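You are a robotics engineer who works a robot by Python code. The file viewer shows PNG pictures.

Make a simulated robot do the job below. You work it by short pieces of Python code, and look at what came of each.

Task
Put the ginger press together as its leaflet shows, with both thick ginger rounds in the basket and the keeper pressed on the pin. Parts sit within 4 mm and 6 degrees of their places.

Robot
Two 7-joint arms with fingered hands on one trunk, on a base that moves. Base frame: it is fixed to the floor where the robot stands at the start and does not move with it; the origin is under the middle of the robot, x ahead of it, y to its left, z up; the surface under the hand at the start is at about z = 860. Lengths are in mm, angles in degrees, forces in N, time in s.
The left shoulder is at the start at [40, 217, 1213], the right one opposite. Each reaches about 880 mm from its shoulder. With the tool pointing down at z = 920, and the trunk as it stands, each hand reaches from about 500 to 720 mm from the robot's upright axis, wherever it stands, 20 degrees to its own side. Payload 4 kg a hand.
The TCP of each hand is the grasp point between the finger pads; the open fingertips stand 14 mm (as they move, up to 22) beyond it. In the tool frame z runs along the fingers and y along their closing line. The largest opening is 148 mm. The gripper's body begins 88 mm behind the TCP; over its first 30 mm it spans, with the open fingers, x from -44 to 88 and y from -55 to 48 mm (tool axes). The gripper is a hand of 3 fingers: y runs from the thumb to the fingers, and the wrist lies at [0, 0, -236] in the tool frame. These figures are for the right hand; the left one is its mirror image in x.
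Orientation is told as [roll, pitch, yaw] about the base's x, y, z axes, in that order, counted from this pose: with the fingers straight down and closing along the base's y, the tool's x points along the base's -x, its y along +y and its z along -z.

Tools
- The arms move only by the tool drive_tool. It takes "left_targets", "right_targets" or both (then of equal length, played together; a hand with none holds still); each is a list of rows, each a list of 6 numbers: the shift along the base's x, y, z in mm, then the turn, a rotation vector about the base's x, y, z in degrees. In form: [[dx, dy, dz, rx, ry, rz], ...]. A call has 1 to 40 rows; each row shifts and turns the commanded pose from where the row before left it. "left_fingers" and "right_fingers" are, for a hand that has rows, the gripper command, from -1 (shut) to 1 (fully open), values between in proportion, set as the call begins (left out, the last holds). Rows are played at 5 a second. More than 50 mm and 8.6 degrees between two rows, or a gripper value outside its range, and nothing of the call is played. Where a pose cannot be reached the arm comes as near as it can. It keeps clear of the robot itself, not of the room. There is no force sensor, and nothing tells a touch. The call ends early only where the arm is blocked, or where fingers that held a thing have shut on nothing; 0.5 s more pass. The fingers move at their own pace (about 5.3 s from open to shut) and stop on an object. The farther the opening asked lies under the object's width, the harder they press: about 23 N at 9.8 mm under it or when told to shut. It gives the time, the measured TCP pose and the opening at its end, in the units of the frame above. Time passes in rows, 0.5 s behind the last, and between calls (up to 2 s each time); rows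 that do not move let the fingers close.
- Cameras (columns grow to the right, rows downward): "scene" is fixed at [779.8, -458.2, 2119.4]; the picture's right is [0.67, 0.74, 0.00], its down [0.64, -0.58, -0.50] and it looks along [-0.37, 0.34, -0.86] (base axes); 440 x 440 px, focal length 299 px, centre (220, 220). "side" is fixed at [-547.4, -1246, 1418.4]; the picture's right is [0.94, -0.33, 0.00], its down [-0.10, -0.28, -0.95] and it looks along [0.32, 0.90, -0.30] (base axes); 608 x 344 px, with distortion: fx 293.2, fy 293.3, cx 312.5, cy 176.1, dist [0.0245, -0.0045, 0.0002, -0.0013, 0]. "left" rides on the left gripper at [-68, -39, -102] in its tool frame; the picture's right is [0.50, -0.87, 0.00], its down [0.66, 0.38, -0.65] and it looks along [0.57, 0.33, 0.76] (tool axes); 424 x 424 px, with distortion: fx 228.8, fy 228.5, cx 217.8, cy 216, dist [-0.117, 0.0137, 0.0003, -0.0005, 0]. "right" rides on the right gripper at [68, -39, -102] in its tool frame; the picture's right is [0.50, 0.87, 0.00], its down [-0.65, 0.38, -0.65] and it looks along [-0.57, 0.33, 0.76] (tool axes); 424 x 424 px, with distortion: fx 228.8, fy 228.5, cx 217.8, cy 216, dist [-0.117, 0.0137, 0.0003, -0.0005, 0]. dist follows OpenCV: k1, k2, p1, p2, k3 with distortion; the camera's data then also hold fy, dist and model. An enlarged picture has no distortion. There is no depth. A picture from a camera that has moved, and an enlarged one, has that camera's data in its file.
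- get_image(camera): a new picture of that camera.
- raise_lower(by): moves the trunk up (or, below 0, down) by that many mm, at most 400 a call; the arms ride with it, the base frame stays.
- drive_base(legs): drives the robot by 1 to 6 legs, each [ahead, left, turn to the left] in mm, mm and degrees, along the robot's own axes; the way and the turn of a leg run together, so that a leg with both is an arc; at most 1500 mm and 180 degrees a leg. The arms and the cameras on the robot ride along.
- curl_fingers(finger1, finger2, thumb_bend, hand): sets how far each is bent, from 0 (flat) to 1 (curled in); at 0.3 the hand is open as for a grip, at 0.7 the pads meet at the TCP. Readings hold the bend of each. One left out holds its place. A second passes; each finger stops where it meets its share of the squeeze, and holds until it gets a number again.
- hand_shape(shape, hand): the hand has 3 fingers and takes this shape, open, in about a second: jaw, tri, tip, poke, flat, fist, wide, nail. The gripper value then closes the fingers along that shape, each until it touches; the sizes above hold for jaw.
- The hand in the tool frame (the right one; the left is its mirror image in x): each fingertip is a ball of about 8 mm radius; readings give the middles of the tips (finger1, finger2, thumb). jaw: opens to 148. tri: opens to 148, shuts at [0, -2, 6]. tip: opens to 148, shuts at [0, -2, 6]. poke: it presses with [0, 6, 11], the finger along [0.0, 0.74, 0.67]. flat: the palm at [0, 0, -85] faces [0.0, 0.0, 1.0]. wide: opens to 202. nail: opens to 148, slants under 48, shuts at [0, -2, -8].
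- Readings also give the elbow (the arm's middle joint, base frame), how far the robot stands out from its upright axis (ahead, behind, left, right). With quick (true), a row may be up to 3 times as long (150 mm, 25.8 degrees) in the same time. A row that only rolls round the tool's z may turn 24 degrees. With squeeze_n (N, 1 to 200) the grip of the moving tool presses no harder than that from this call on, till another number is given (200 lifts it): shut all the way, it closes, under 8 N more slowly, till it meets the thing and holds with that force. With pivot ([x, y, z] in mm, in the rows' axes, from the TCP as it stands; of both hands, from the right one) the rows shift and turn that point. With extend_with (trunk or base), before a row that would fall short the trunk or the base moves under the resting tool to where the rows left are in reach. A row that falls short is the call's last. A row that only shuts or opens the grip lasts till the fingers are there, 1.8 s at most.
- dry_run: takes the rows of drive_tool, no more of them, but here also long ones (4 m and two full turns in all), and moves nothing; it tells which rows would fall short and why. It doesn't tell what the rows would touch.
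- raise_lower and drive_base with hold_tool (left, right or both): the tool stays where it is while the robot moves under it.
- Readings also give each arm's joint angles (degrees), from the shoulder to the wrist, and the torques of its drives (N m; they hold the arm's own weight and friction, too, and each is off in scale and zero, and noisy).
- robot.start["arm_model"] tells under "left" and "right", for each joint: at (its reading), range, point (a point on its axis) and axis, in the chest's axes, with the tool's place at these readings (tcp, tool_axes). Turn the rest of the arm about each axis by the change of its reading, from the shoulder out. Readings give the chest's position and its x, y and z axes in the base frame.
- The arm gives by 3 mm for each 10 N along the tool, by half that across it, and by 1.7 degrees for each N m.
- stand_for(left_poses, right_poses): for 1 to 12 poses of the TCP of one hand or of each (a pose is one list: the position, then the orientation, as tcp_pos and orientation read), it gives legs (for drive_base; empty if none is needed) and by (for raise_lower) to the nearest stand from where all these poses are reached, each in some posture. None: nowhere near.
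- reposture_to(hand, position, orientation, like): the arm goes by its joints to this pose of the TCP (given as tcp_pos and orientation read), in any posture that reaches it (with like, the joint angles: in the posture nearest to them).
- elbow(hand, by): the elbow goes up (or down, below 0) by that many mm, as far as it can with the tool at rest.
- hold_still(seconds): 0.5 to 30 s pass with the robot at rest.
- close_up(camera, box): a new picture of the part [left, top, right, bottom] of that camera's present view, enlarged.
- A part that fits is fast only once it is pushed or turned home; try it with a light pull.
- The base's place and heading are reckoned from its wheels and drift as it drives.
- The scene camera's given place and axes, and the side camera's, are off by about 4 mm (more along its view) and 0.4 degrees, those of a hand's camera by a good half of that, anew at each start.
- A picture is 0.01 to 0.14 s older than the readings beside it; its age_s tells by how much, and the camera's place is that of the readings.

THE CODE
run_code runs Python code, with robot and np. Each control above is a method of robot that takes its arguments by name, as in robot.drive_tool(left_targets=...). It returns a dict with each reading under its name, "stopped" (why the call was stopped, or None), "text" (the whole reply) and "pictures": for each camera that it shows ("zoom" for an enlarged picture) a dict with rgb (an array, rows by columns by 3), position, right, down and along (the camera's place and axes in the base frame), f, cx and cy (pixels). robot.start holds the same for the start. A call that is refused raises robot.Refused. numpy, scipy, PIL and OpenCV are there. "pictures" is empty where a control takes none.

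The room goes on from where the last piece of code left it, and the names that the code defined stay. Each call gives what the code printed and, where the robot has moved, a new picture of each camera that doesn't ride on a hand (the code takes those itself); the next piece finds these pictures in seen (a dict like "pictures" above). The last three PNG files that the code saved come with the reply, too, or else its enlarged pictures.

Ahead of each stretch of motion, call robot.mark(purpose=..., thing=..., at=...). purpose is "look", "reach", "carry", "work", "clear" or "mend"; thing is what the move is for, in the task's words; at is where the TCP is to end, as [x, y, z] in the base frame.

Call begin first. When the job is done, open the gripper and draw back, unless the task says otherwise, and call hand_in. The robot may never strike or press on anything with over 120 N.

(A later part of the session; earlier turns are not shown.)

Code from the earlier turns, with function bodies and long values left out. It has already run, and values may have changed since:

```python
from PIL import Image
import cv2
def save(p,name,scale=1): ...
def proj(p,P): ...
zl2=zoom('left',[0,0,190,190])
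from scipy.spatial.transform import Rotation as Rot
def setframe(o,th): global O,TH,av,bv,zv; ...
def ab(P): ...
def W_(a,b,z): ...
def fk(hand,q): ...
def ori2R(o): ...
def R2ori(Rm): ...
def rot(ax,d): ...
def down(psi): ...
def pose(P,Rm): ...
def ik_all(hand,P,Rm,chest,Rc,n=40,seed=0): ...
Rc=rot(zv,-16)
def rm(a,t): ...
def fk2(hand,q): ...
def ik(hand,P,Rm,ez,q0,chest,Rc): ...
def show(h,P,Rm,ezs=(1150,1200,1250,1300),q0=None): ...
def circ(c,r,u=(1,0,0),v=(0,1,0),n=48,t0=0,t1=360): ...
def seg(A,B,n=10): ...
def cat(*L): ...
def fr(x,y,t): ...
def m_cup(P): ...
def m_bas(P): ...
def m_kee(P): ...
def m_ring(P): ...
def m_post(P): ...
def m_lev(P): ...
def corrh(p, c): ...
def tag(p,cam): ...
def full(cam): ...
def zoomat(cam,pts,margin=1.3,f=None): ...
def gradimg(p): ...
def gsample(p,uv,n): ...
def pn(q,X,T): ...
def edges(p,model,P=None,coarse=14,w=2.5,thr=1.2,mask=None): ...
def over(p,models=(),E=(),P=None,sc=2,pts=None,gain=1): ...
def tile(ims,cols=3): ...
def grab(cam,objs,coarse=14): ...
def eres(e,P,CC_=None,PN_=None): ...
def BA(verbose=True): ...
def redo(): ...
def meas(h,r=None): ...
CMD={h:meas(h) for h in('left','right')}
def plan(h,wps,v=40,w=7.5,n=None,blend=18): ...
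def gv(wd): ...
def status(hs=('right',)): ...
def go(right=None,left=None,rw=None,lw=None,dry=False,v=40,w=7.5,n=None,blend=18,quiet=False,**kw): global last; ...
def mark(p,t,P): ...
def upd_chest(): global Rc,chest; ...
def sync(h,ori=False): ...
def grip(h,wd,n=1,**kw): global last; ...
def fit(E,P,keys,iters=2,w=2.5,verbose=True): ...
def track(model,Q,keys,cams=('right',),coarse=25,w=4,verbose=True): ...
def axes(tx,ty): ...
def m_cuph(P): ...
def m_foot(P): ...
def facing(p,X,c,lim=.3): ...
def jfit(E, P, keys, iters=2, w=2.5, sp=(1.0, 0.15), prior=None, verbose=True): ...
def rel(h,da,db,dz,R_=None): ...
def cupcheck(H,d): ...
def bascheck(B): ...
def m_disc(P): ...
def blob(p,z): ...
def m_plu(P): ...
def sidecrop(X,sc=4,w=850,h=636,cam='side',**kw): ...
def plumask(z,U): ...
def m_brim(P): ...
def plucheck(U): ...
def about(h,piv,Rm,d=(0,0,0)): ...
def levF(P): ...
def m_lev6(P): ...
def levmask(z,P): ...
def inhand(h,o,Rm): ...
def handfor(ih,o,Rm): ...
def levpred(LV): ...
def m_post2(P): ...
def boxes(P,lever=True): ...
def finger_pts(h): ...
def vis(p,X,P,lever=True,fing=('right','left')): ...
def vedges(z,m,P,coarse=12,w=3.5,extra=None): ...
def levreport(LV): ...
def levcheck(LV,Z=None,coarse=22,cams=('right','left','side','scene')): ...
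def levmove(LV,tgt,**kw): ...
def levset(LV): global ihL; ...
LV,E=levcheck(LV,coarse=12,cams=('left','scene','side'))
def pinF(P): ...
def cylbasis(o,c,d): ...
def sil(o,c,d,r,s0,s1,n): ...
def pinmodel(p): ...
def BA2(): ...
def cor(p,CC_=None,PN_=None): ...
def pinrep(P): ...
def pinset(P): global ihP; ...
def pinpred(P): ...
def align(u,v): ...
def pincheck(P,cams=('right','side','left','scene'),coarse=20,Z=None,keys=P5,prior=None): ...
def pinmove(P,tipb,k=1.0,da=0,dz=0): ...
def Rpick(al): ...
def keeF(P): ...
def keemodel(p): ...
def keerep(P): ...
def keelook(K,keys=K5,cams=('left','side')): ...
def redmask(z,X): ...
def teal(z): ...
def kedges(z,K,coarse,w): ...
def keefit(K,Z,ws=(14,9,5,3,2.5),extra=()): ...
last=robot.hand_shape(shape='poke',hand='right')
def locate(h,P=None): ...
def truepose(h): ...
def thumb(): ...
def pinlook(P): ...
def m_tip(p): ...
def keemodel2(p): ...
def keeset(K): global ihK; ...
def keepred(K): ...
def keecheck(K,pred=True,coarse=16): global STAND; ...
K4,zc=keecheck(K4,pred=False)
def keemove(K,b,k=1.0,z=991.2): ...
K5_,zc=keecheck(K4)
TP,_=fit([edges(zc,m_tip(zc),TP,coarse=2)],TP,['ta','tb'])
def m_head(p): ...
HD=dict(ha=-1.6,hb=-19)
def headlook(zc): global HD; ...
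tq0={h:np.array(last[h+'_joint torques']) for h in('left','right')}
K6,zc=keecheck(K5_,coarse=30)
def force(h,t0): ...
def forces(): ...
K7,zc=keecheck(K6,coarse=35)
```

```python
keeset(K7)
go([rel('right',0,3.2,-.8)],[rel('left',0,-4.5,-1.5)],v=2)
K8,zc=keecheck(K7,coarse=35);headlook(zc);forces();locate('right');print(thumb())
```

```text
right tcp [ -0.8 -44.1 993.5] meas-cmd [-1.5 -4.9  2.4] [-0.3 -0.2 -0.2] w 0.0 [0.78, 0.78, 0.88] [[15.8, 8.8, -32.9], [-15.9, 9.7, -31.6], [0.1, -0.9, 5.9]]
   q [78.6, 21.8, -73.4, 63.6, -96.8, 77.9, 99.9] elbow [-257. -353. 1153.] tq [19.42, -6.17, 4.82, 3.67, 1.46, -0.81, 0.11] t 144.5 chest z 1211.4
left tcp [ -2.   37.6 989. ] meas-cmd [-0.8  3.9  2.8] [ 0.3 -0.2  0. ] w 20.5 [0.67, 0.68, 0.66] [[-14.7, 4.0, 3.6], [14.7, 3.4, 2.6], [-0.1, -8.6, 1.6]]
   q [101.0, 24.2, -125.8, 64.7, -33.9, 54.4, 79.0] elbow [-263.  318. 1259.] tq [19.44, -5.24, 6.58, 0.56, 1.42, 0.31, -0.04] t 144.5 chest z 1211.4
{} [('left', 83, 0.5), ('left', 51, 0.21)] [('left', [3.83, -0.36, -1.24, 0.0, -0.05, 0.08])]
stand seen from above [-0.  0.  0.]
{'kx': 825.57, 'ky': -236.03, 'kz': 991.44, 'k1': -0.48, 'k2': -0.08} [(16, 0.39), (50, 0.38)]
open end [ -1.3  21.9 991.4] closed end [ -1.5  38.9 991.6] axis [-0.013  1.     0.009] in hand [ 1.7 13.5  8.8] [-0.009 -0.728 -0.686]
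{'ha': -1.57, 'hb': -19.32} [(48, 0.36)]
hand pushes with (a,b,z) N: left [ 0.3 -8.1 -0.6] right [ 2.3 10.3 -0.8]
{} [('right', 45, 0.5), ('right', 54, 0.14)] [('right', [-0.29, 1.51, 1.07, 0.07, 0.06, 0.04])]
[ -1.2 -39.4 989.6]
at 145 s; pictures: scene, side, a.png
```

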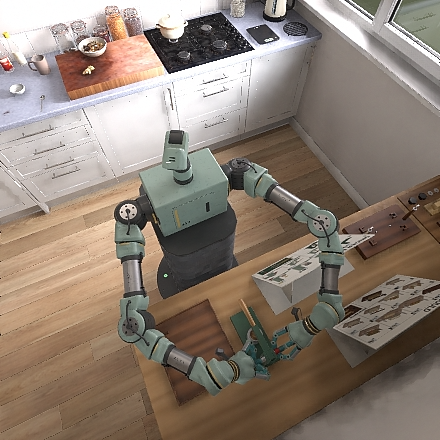

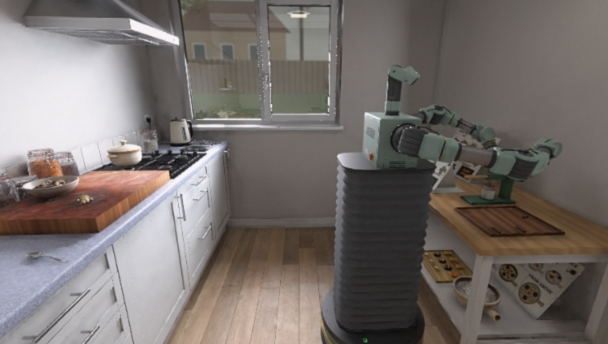

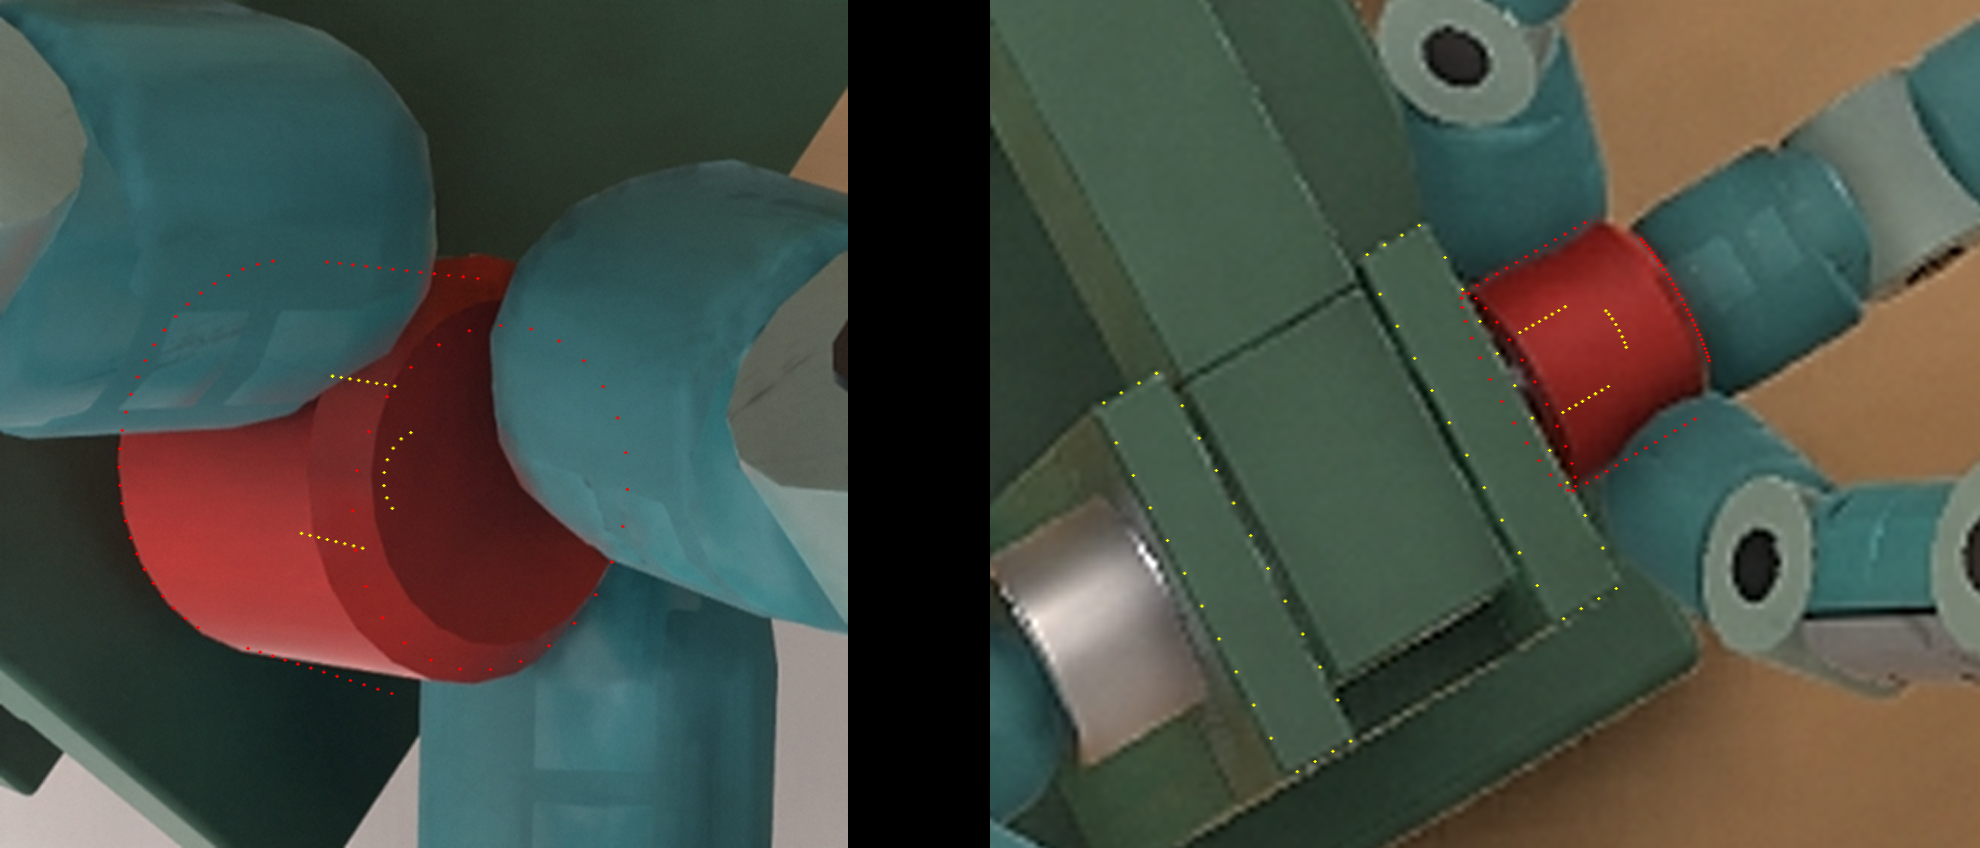

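```python
def toplook(K):
    zc=zoomat('scene',[W_(0,0,991)])
    S,_=fit([vedges(zc,m_post2,LV,3)],LV,['st_x','st_y'],verbose=False)
    K=dict(K,kz=991.3,kn=bv.copy(),k1=0,k2=0)
    for i in range(3):
        m=keemodel(zc);X=m(K)[0];e=edges(zc,m,K,coarse=6 if i==0 else 0,mask=vis(zc,X,K)|(np.arange(len(X))>=52))
        K,_=fit([e],K,['kx','ky'],iters=0,verbose=False)
    K,_=fit([kedges(zc,K,0,2.5)],K,['kx','ky','k2'],iters=0,verbose=False)
    global HD
    HD,_=fit([edges(zc,m_head(zc),HD,coarse=6,w=2)],HD,['ha','hb'],w=2,verbose=False)
    kb=(keeF(K)[0]-O)@bv
    print('stand',ab([S['st_x'],S['st_y'],0]),'keeper open end',ab(keeF(K)[0]),'yaw',round(K['k2'],1),'head',round(HD['hb'],2),'head to keeper',round(kb-HD['hb'],2))
    sc=5;u=proj(cor(zc),W_(0,0,991))[0]*sc
    return K,over(zc,sc=sc,gain=1.3)[int(u[1])-380:int(u[1])+380,int(u[0])-500:int(u[0])+490]
K8,im0=toplook(K8)
go([rel('right',0,5,-.5)],[rel('left',0,-7,-1.3)],v=2.5)
K9,im1=toplook(K8);forces()
save(tile([im0,im1]),'a.png')
```

```text
stand [-0. -0.  0.] keeper open end [ -1.4  21.8 991.3] yaw 2.3 head -19.2 head to keeper 41.02
right tcp [ -0.1 -44.1 994.2] meas-cmd [-0.8 -9.9  3.6] [-0.6 -0.2 -0.2] w 0.0 [0.78, 0.78, 0.87] [[15.8, 8.8, -32.9], [-15.9, 9.7, -31.6], [0.1, -0.9, 5.9]]
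   q [78.7, 21.5, -73.6, 63.2, -96.9, 78.0, 100.0] elbow [-260. -352. 1151.] tq [19.1, -11.61, 5.04, 5.63, 2.15, -1.43, 0.12] t 145.8 chest z 1211.9
left tcp [ -1.6  34.7 989.1] meas-cmd [-0.4  8.   4.2] [ 0.3 -0.4  0.4] w 21.2 [0.68, 0.68, 0.66] [[-14.6, 4.0, 3.5], [13.8, 3.0, 2.4], [-0.5, -9.0, 0.6]]
   q [100.9, 23.8, -125.9, 64.5, -33.9, 54.0, 79.7] elbow [-263.  313. 1261.] tq [19.12, -9.14, 8.76, 1.76, 2.31, 0.03, -0.05] t 145.8 chest z 1211.9
stand [-0.   0.1  0. ] keeper open end [ -1.3  21.1 991.3] yaw 1.6 head -19.08 head to keeper 40.14
hand pushes with (a,b,z) N: left [  2.9 -16.6  -1.8] right [ 4.7 19.4 -3. ]
at 146 s; pictures: scene, side, a.png
```

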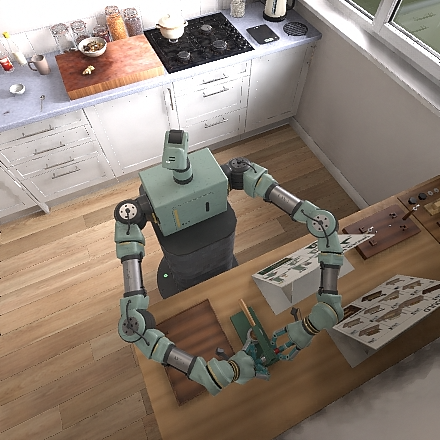

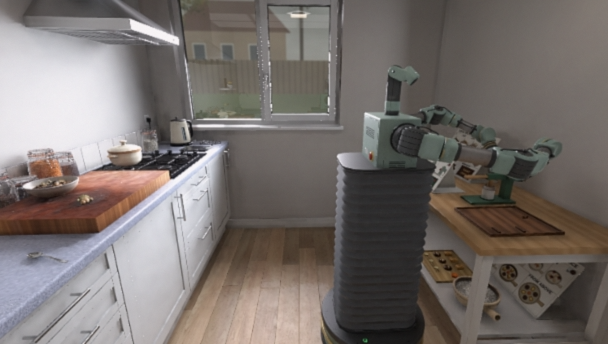

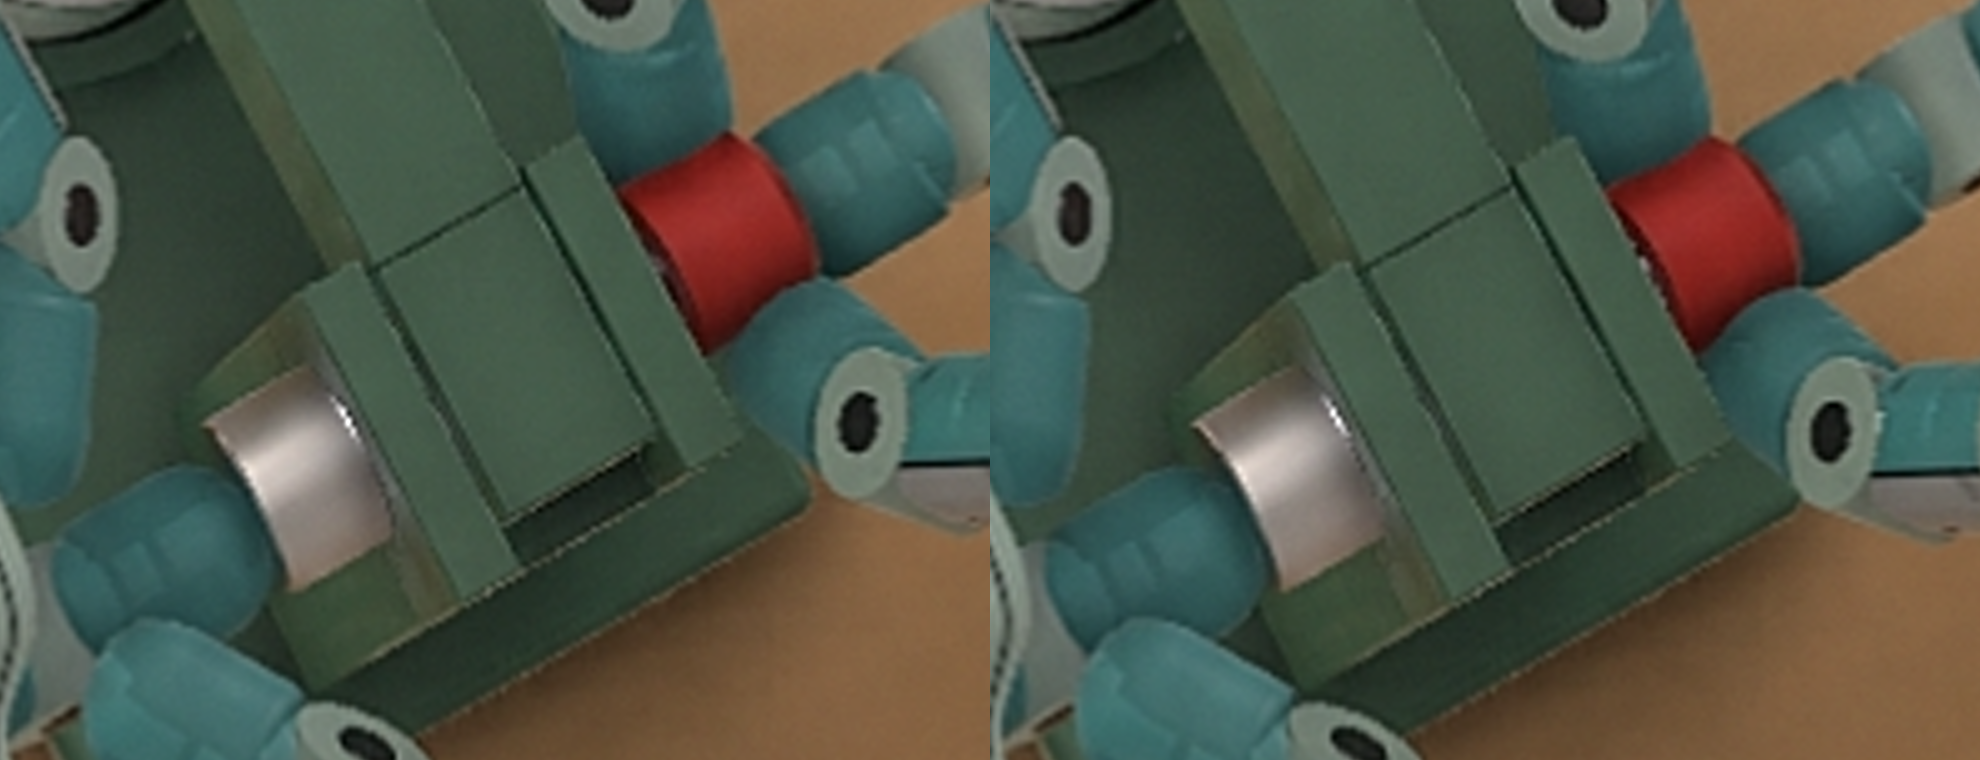

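```python
mark('work','keeper',CMD['left'][0]+14*bv)
go([rel('right',-.5,-12,1.0)],[rel('left',-.3,10.5,2.8)],v=4)
K10,im0=toplook(K9);forces()
go([rel('right',0,-3,0)],[rel('left',0,4,0.5)],v=2)
K11,im1=toplook(K10);forces()
save(tile([im0,im1]),'a.png')
```

```text
right tcp [ -3.1 -46.2 994.1] meas-cmd [-3.3  0.   2.5] [-0.1 -0.1  0.1] w 0.0 [0.78, 0.78, 0.93] [[15.8, 8.8, -32.9], [-15.9, 9.7, -31.6], [0.1, 4.3, 3.9]]
   q [78.4, 22.3, -73.3, 64.0, -96.4, 77.9, 99.5] elbow [-259. -357. 1151.] tq [19.35, -0.04, 4.65, 3.03, 0.78, -0.21, 0.22] t 147.6 chest z 1213.4
left tcp [ -1.6  37.4 988.6] meas-cmd [-0.1  0.2  0.9] [-0.1 -0.1  0.2] w 21.3 [0.67, 0.67, 0.66] [[-14.9, 5.6, 4.1], [14.8, 3.9, 3.5], [0.3, -7.9, 0.8]]
   q [101.0, 24.3, -125.7, 65.0, -33.8, 54.2, 79.3] elbow [-263.  314. 1262.] tq [19.44, -1.59, 5.5, -0.74, 0.71, 0.14, -0.04] t 147.6 chest z 1213.4
stand [0. 0. 0.] keeper open end [ -1.2  21.3 991.3] yaw 2.2 head -18.93 head to keeper 40.2
hand pushes with (a,b,z) N: left [ 0.3 -2.1 -0.1] right [-0.1  1.6  1.1]
right tcp [ -2.  -48.3 994. ] meas-cmd [-2.2  0.9  2.4] [-0.1 -0.2 -0. ] w 0.0 [0.78, 0.78, 0.89] [[15.8, 8.8, -32.9], [-15.9, 9.7, -31.6], [0.3, 0.1, 6.4]]
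   q [78.4, 22.5, -73.3, 64.0, -96.3, 78.0, 99.3] elbow [-261. -356. 1152.] tq [19.98, 1.19, 4.08, 2.65, 0.48, -0.09, 0.12] t 148.9 chest z 1213.4
left tcp [ -2.4  39.8 988.8] meas-cmd [-0.9 -1.4  0.6] [-0.1 -0.1  0.1] w 21.1 [0.67, 0.67, 0.66] [[-14.3, 5.7, 3.9], [14.9, 5.2, 3.5], [-0.5, -8.0, 0.2]]
   q [101.1, 24.7, -125.7, 65.1, -34.0, 54.6, 78.9] elbow [-262.  321. 1261.] tq [19.41, 0.3, 4.74, -1.72, 0.44, 0.18, -0.07] t 148.9 chest z 1213.4
stand [ 0.1 -0.   0. ] keeper open end [ -1.4  23.8 991.3] yaw 0.2 head -19.97 head to keeper 43.82
hand pushes with (a,b,z) N: left [-0.3  1.4  1.1] right [-0.4 -0.6  0.9]
at 149 s; pictures: scene, side, a.png
```

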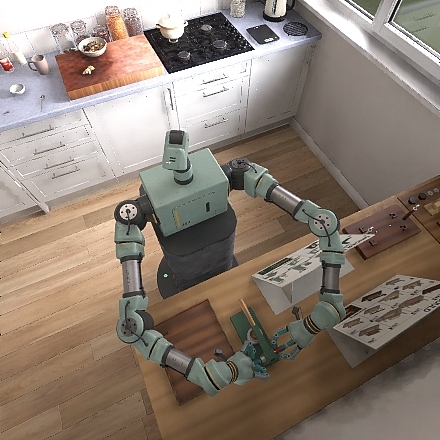

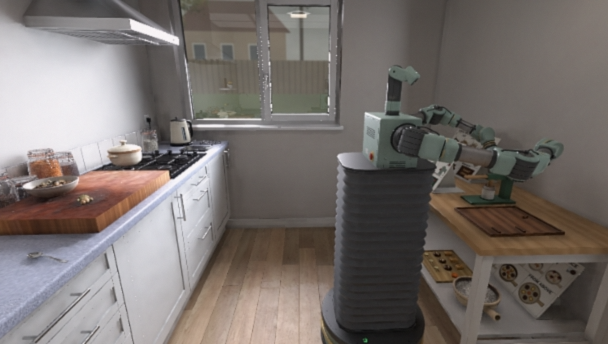

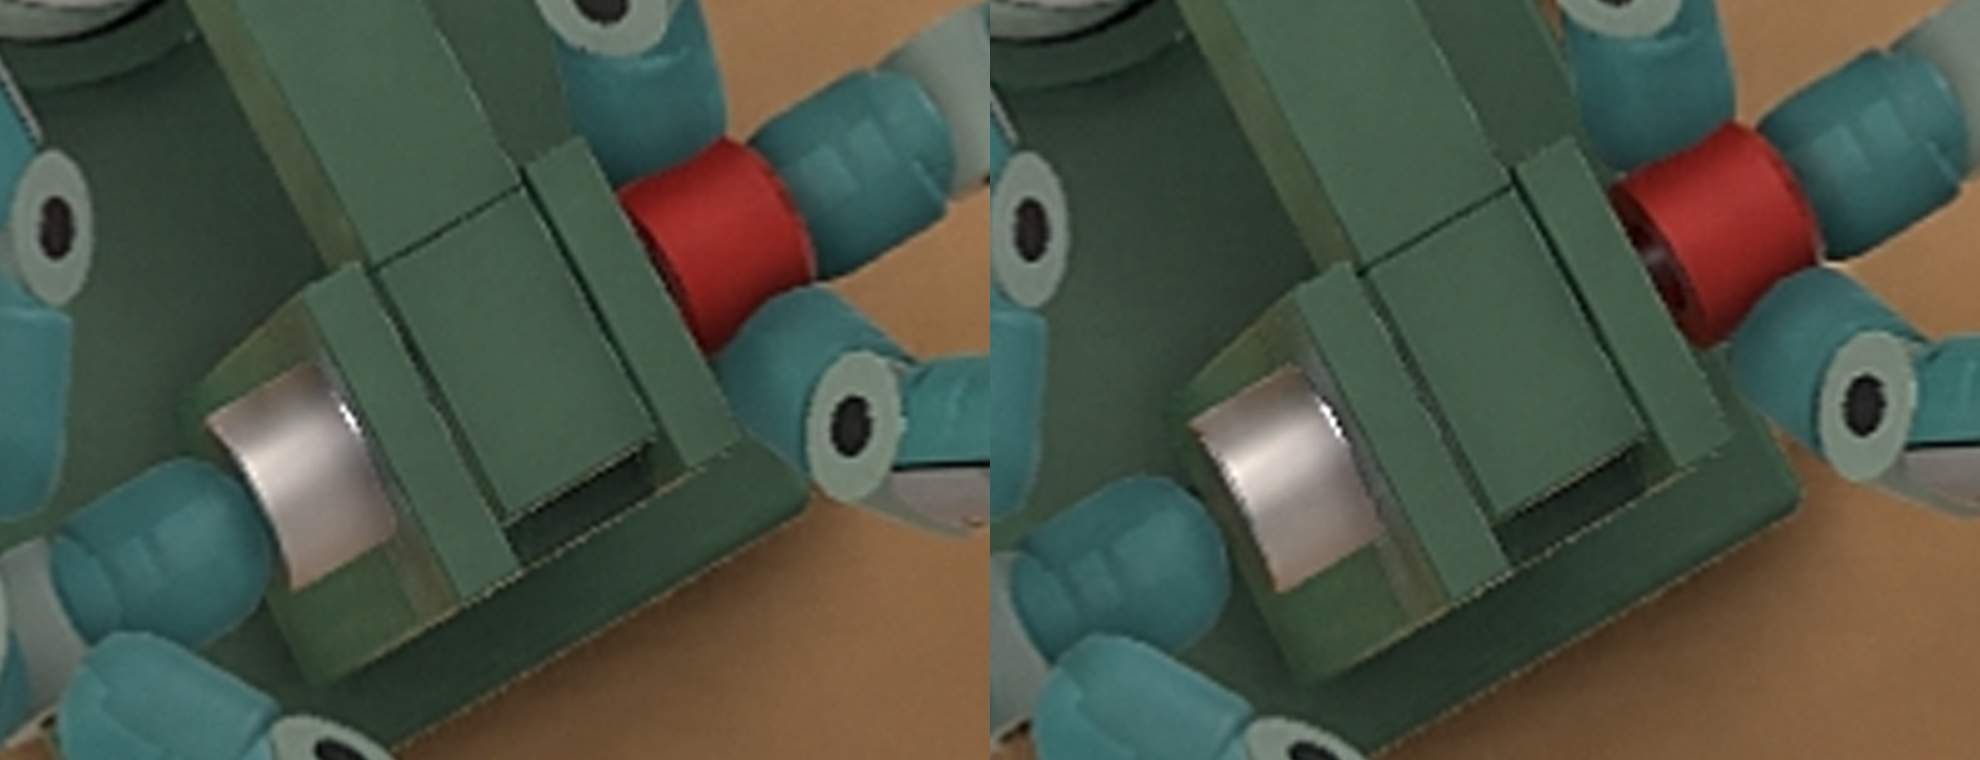

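```python
import glob,os
fs=sorted(glob.glob('**/*zoom.png',recursive=True));print(len(fs),fs[15:25])
ims=[np.array(Image.open(f).convert('RGB').resize((200,200))) for f in fs[12:24]]
save(tile(ims,6),'a.png');print(fs[12:24]);print(Image.open(fs[18]).info)
```

```text
256 ['pics/019_zoom.png', 'pics/020_zoom.png', 'pics/021_zoom.png', 'pics/022_zoom.png', 'pics/023_zoom.png', 'pics/024_zoom.png', 'pics/025_zoom.png', 'pics/026_zoom.png', 'pics/027_zoom.png', 'pics/028_zoom.png']
['pics/016_zoom.png', 'pics/017_zoom.png', 'pics/018_zoom.png', 'pics/019_zoom.png', 'pics/020_zoom.png', 'pics/021_zoom.png', 'pics/022_zoom.png', 'pics/023_zoom.png', 'pics/024_zoom.png', 'pics/025_zoom.png', 'pics/026_zoom.png', 'pics/027_zoom.png']
{}
at 149 s; pictures: a.png
```

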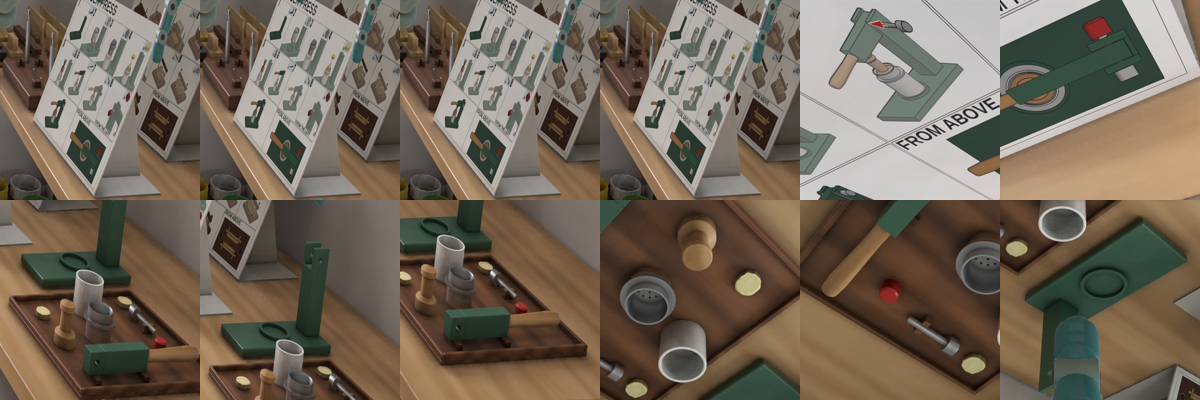

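```python
A_=np.array(Image.open('pics/021_zoom.png').convert('RGB'));Bm=zl2['rgb']
# plate corners in the wider picture -> mm ; then link the sharp picture to the wider one
Hm=cv2.getPerspectiveTransform(np.float32([[295,277],[679,99],[757,242],[440,374]])/2,np.float32([[-196,49],[28,49],[28,-49],[-196,-49]]))
Wm=cv2.estimateAffinePartial2D(np.float32([[697,331],[527,122],[603,253],[25,385],[88,441],[794,309]])/2,np.float32([[757,242],[690,160],[719,212],[495,263],[519,285],[794,234]])/2)[0].astype(np.float32)
ga=cv2.GaussianBlur(cv2.cvtColor(A_,cv2.COLOR_RGB2GRAY),(0,0),2).astype(np.float32);gb=cv2.cvtColor(Bm,cv2.COLOR_RGB2GRAY).astype(np.float32)
cc,Wm=cv2.findTransformECC(ga,gb,Wm,cv2.MOTION_AFFINE,(3,100,1e-6),None,1);print(cc)
k=12;Tm=np.array([[k,0,40*k],[0,-k,45*k],[0,0,1]])@Hm@np.vstack([Wm,[0,0,1]])
w=cv2.warpPerspective(A_,Tm,(70*k,85*k),flags=cv2.INTER_CUBIC);w=np.clip(w*1.4,0,255).astype(np.uint8)
save(w,'a.png')
g=w.astype(float).mean(2)
from scipy.signal import find_peaks
for x in (-1,10):
    pr=g[:,(40+x)*k-15:(40+x)*k+15].mean(1);pk_,_=find_peaks(-pr,prominence=5);print(x,(45-pk_/k).round(2))
```

```text
0.9979894048982884
-1 [ 38.08  36.    21.5   19.    11.58  10.33  -8.83 -10.   -17.83 -29.75
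 -32.  ]
10 [ 19.33  11.25  -9.33 -17.75]
at 149 s; pictures: a.png
```

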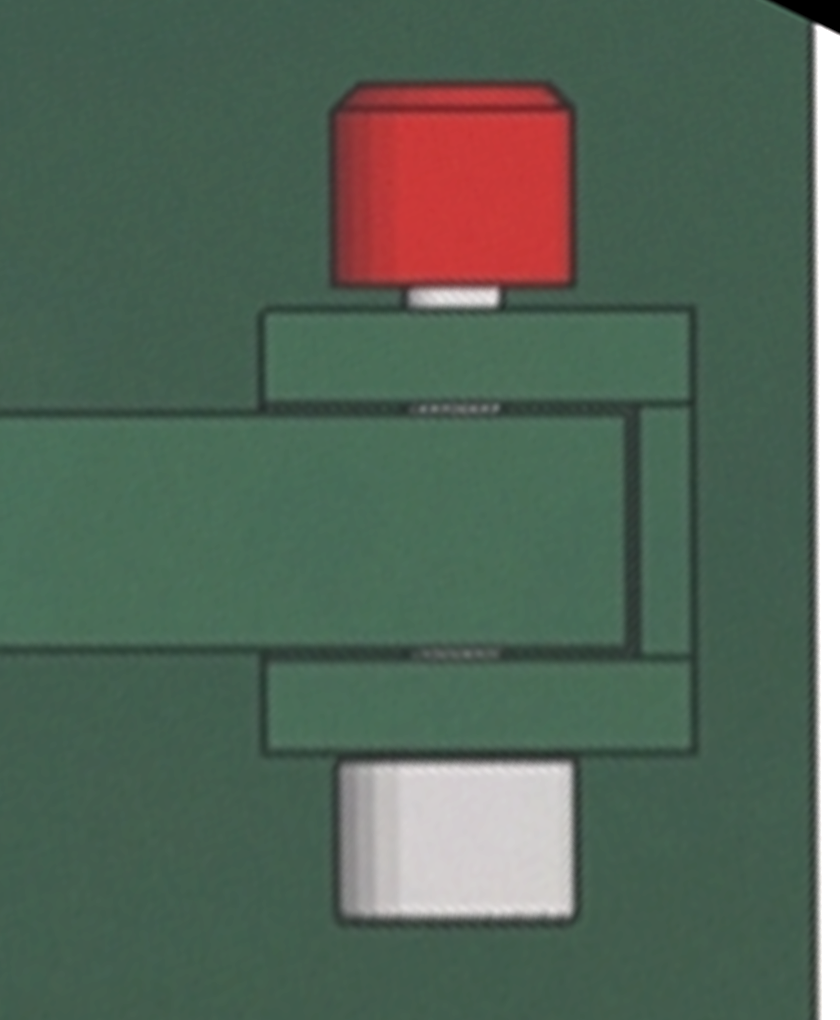

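```python
mark('mend','keeper',CMD['left'][0]+22*bv)
keeset(dict(K11,kn=bv.copy()))
go([rel('right',.5,3.5,0)],[rel('left',0,22,0)],v=7)
P_,R_=meas('left');c=keeF(K11)[0]+22*bv
K12,zc=keecheck(dict(K11,kx=c[0],ky=c[1],k2=0),pred=False,coarse=35);headlook(zc);forces()
TP,_=fit([edges(zc,m_tip(zc),TP,coarse=2)],TP,['ta','tb']);locate('right');print(thumb())
```

```text
right tcp [ -1.3 -45.6 993.9] meas-cmd [-2.   0.1  2.3] [-0.1 -0.2 -0. ] w 0.0 [0.78, 0.78, 0.89] [[15.8, 8.8, -32.9], [-15.9, 9.7, -31.6], [0.3, 0.1, 6.4]]
   q [78.4, 22.2, -73.3, 63.8, -96.3, 77.9, 99.5] elbow [-261. -354. 1151.] tq [19.48, 0.17, 4.24, 2.1, 0.45, -0.16, 0.16] t 150.6 chest z 1213.4
left tcp [ -3.7  63.9 991. ] meas-cmd [-2.2  0.7  2.8] [-0.1  0.1  0.2] w 20.4 [0.67, 0.67, 0.66] [[-14.3, 5.7, 3.9], [14.9, 5.2, 3.5], [-0.7, -8.2, 0.6]]
   q [101.1, 26.9, -125.7, 64.8, -34.6, 56.7, 76.7] elbow [-269.  332. 1258.] tq [20.29, -0.87, 4.65, -0.99, 0.39, 0.05, 0.02] t 150.6 chest z 1213.4
{} [('left', 67, 0.45), ('left', 54, 0.18)] [('left', [2.02, -0.43, -0.54, -0.02, -0.02, 0.04])]
stand seen from above [-0.  -0.1  0. ]
{'kx': 831.88, 'ky': -212.47, 'kz': 994.36, 'k1': 7.2, 'k2': -1.91} [(34, 0.21), (59, 0.26)]
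open end [ -1.6  46.3 994.4] closed end [ -2.2  63.1 992.2] axis [-0.033  0.992 -0.125] in hand [ 3.1 15.3  9.6] [-0.039 -0.806 -0.59 ]
{'ha': -1.86, 'hb': -19.53} [(52, 0.37)]
hand pushes with (a,b,z) N: left [ 0.4  0.1 -0.4] right [ 0.  -0.1  0.4]
{'ta': -1.61, 'tb': 32.31} [(24, 0.15)]
{} [('right', 45, 0.5), ('right', 52, 0.13)] [('right', [-0.58, 2.8, 0.76, 0.08, 0.07, 0.07])]
[ -2.6 -38.6 990. ]
at 151 s; pictures: scene, side, a.png
```

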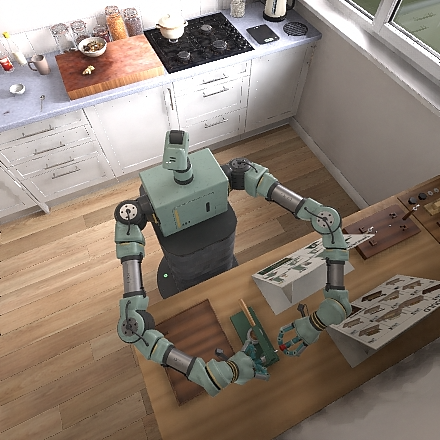

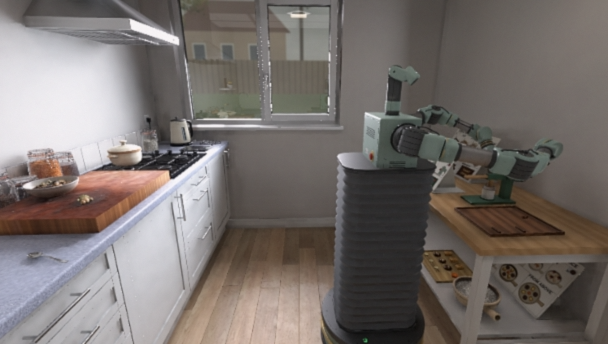

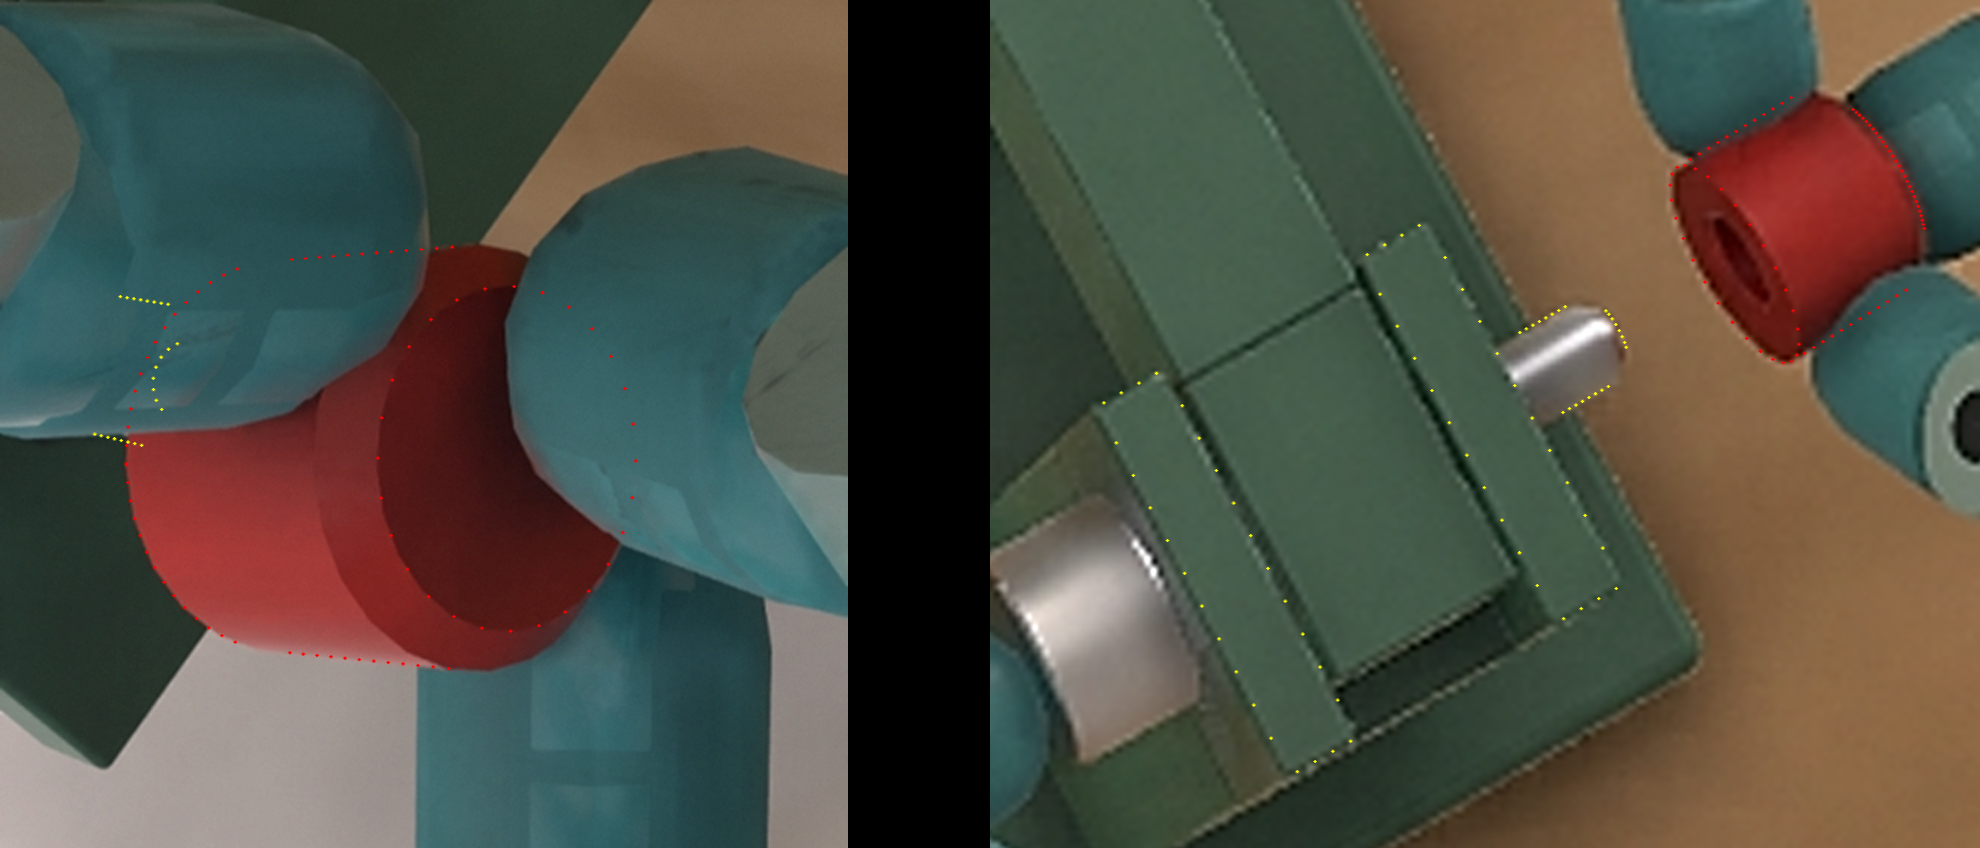

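```python
keeset(K12)
mark('mend','keeper',CMD['left'][0]-25*bv)
go([rel('right',.7,1.0,.5)],[keemove(K12,36.2)],v=4,w=2.5)
K13,zc=keecheck(K12,coarse=30);headlook(zc);forces()
TP,_=fit([edges(zc,m_tip(zc),TP,coarse=2)],TP,['ta','tb'])
```

```text
right tcp [ -1.  -43.8 994.3] meas-cmd [-2.4  0.9  2.2] [ 0.  -0.2 -0.1] w 0.0 [0.78, 0.78, 0.88] [[15.8, 8.8, -32.9], [-15.9, 9.7, -31.6], [0.3, 0.1, 6.4]]
   q [78.6, 21.9, -73.3, 63.6, -96.4, 78.0, 99.5] elbow [-260. -356. 1153.] tq [19.85, -0.06, 4.02, 2.85, 0.53, -0.18, 0.18] t 152.2 chest z 1213.0
left tcp [ -3.4  54.3 988.3] meas-cmd [-2.5  0.9  1.1] [-0.2  0.1 -0.1] w 20.7 [0.67, 0.67, 0.66] [[-14.3, 5.7, 3.9], [14.9, 5.2, 3.5], [-0.7, -8.2, 0.6]]
   q [103.1, 23.1, -127.0, 64.0, -41.7, 58.8, 81.8] elbow [-260.  312. 1272.] tq [20.12, -0.6, 4.36, -1.06, 0.45, -0.02, 0.03] t 152.2 chest z 1213.0
{} [('left', 71, 0.22), ('left', 52, 0.2)] [('left', [2.82, 0.14, -0.04, -0.03, -0.06, 0.03])]
stand seen from above [-0. -0.  0.]
{'kx': 828.63, 'ky': -221.49, 'kz': 990.82, 'k1': 0.54, 'k2': -0.57} [(36, 0.15), (60, 0.26)]
open end [ -2.3  36.7 990.8] closed end [ -2.4  53.7 990.6] axis [-0.005  1.    -0.012] in hand [ 2.9 15.8  8.3] [-0.05  -0.811 -0.583]
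{'ha': -1.74, 'hb': -19.24} [(47, 0.39)]
hand pushes with (a,b,z) N: left [ 0.8 -0.4 -0.5] right [0.1 0.9 0.1]
{'ta': -1.88, 'tb': 34.25} [(24, 0.13)]
at 152 s; pictures: scene, side, a.png
```

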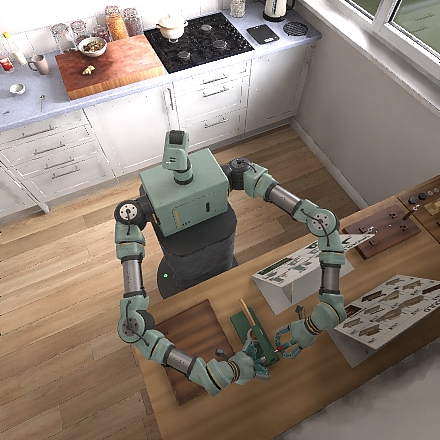

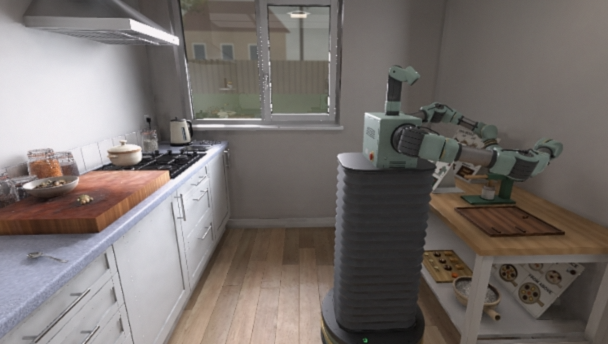

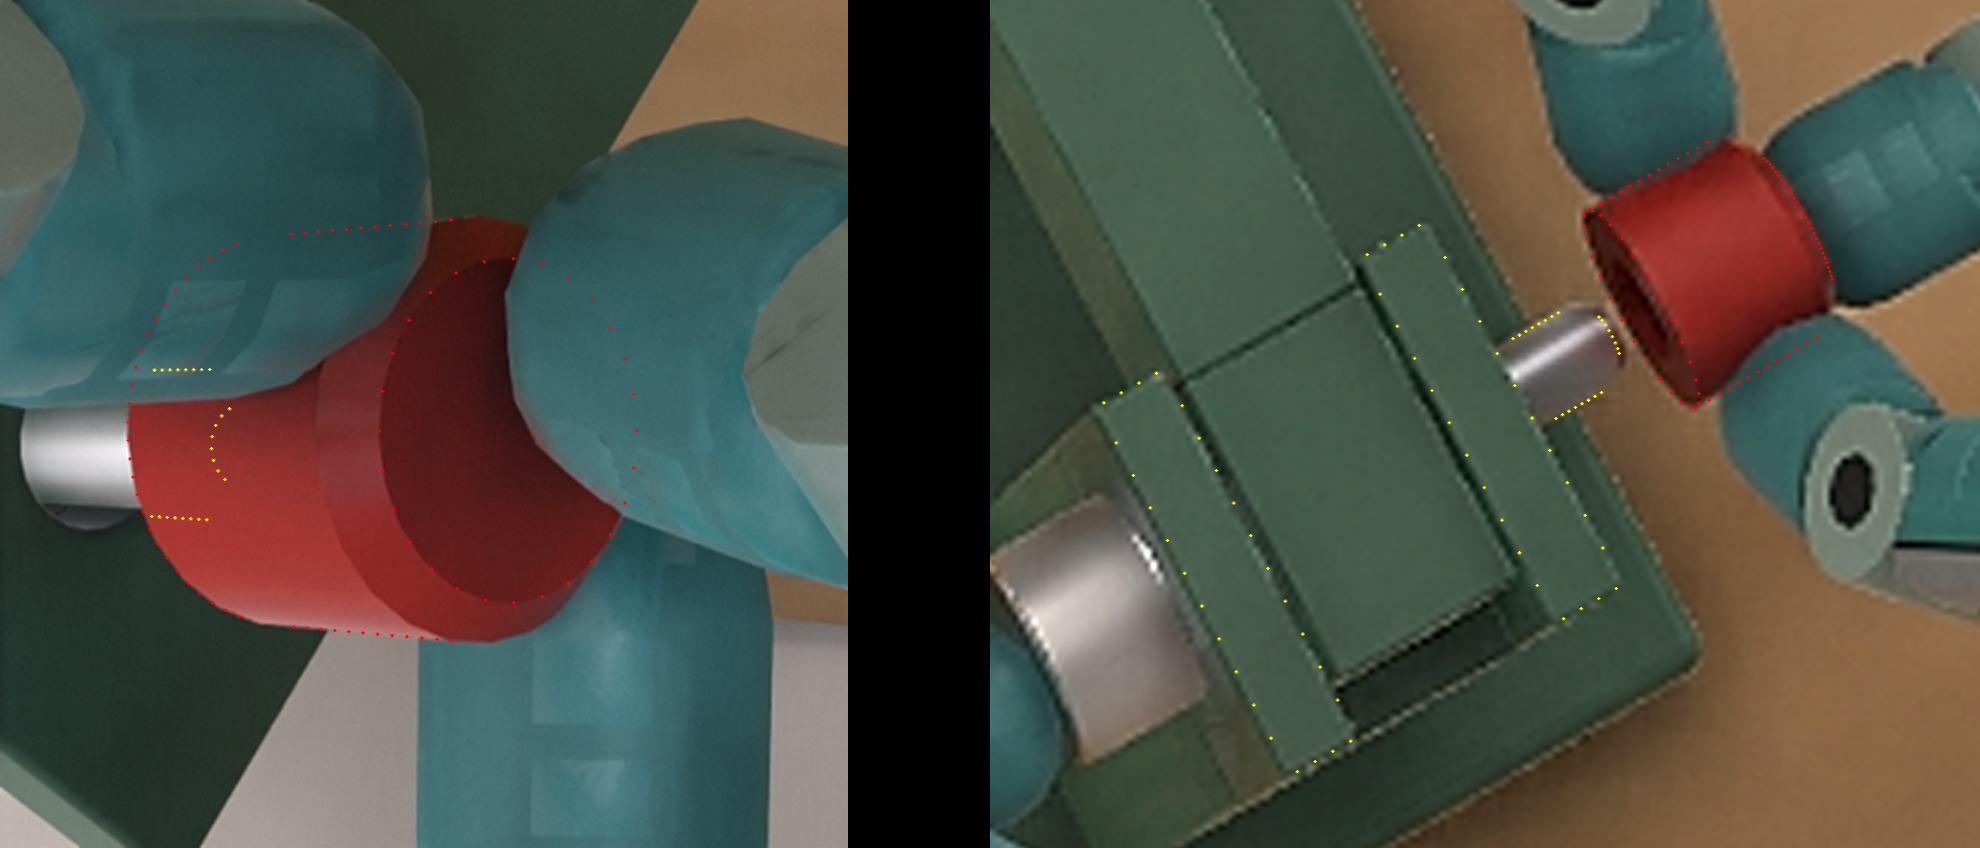

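```python
keeset(K13);tq0['left']=np.array(last['left_joint torques'])
mark('work','keeper',CMD['left'][0]-16*bv)
go([rel('right',0,1.2,0)],[rel('left',.4,-17,.1)],v=4)
K14,zc=keecheck(K13,coarse=30);K14b,im0=toplook(K14);forces()
if ab(keeF(K14b)[0])[1]<23:
    keeset(K14);c=keeF(K14)[0]
    go([rel('right',0,11,-1.0)],[about('left',c+6*bv,rot(av,2),-13.5*bv-2.2*zv)],v=3,w=1)
    K15b,im1=toplook(K14b);forces()
    K15,zc=keecheck(K15b,pred=False,coarse=30)
    save(tile([im0,im1]),'b.png')
```

```text
right tcp [ -1.2 -43.9 994.8] meas-cmd [-2.6 -0.4  2.7] [-0.1 -0.2 -0. ] w 0.0 [0.78, 0.78, 0.88] [[15.8, 8.8, -32.9], [-15.9, 9.7, -31.6], [0.1, -1.4, 5.6]]
   q [78.6, 22.0, -73.4, 63.6, -96.4, 78.0, 99.6] elbow [-260. -355. 1150.] tq [19.2, -1.45, 4.48, 2.76, 0.81, -0.31, 0.17] t 154.0 chest z 1213.0
left tcp [ -1.7  37.3 989.3] meas-cmd [-1.2  0.9  2. ] [-0.2 -0.2  0.2] w 20.9 [0.67, 0.67, 0.66] [[-15.3, 5.3, 4.3], [14.0, 4.4, 3.4], [-0.7, -8.2, 0.6]]
   q [102.9, 21.1, -126.7, 63.0, -41.6, 58.3, 83.2] elbow [-258.  296. 1274.] tq [19.77, -3.68, 5.69, -0.74, 0.96, 0.06, -0.1] t 154.0 chest z 1213.0
{} [('left', 72, 0.23), ('left', 54, 0.21)] [('left', [2.68, 0.31, 0.1, -0.02, -0.04, 0.03])]
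stand seen from above [-0. -0.  0.]
{'kx': 825.89, 'ky': -236.64, 'kz': 991.37, 'k1': 0.05, 'k2': 1.65} [(33, 0.13), (47, 0.51)]
open end [ -0.8  21.4 991.4] closed end [ -0.5  38.4 991.2] axis [ 0.018  1.    -0.011] in hand [ 2.5 14.2  7.6] [-0.022 -0.814 -0.581]
stand [-0. -0.  0.] keeper open end [ -0.7  21.7 991.3] yaw 2.0 head -20.01 head to keeper 41.68
hand pushes with (a,b,z) N: left [-0.1 -3.7 -0.1] right [0.4 3.1 0.2]
right tcp [  0.2 -43.  995.8] meas-cmd [ -1.2 -10.5   4.7] [-0.8  0.  -0.4] w 0.0 [0.78, 0.78, 0.88] [[15.8, 8.8, -32.9], [-15.9, 9.7, -31.6], [0.0, -3.3, 6.9]]
   q [79.1, 21.3, -73.8, 62.7, -97.0, 78.2, 99.9] elbow [-260. -351. 1154.] tq [19.03, -13.33, 4.88, 6.11, 2.82, -1.15, 0.16] t 156.2 chest z 1211.2
left tcp [ -1.9  32.8 990.4] meas-cmd [-1.4  9.8  4.9] [ 0.2 -0.5  0.4] w 21.6 [0.68, 0.69, 0.65] [[-15.6, 2.2, 3.5], [13.7, 1.4, 3.0], [-1.0, -10.9, 1.9]]
   q [103.9, 19.3, -128.2, 62.7, -42.7, 58.0, 85.5] elbow [-255.  286. 1275.] tq [17.5, -11.89, 9.86, 1.34, 2.81, -0.61, -0.14] t 156.2 chest z 1211.2
stand [-0.  0.  0.] keeper open end [ -1.5  20.7 991.3] yaw 2.1 head -19.54 head to keeper 40.28
hand pushes with (a,b,z) N: left [  3.8 -20.2  -4.1] right [ 2.9 21.9 -2.6]
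{} [('left', 74, 0.24), ('left', 52, 0.25)] [('left', [1.23, -0.22, -0.17, -0.03, -0.05, -0.01])]
stand seen from above [-0.  -0.1  0. ]
{'kx': 825.1, 'ky': -237.27, 'kz': 990.93, 'k1': 3.06, 'k2': 0.75} [(32, 0.17), (48, 0.25)]
open end [ -1.4  20.6 990.9] closed end [ -1.2  37.5 990. ] axis [ 0.013  0.998 -0.053] in hand [ 1.9 10.6  6.2] [-0.033 -0.86  -0.509]
at 156 s; pictures: scene, side, a.png, b.png
```

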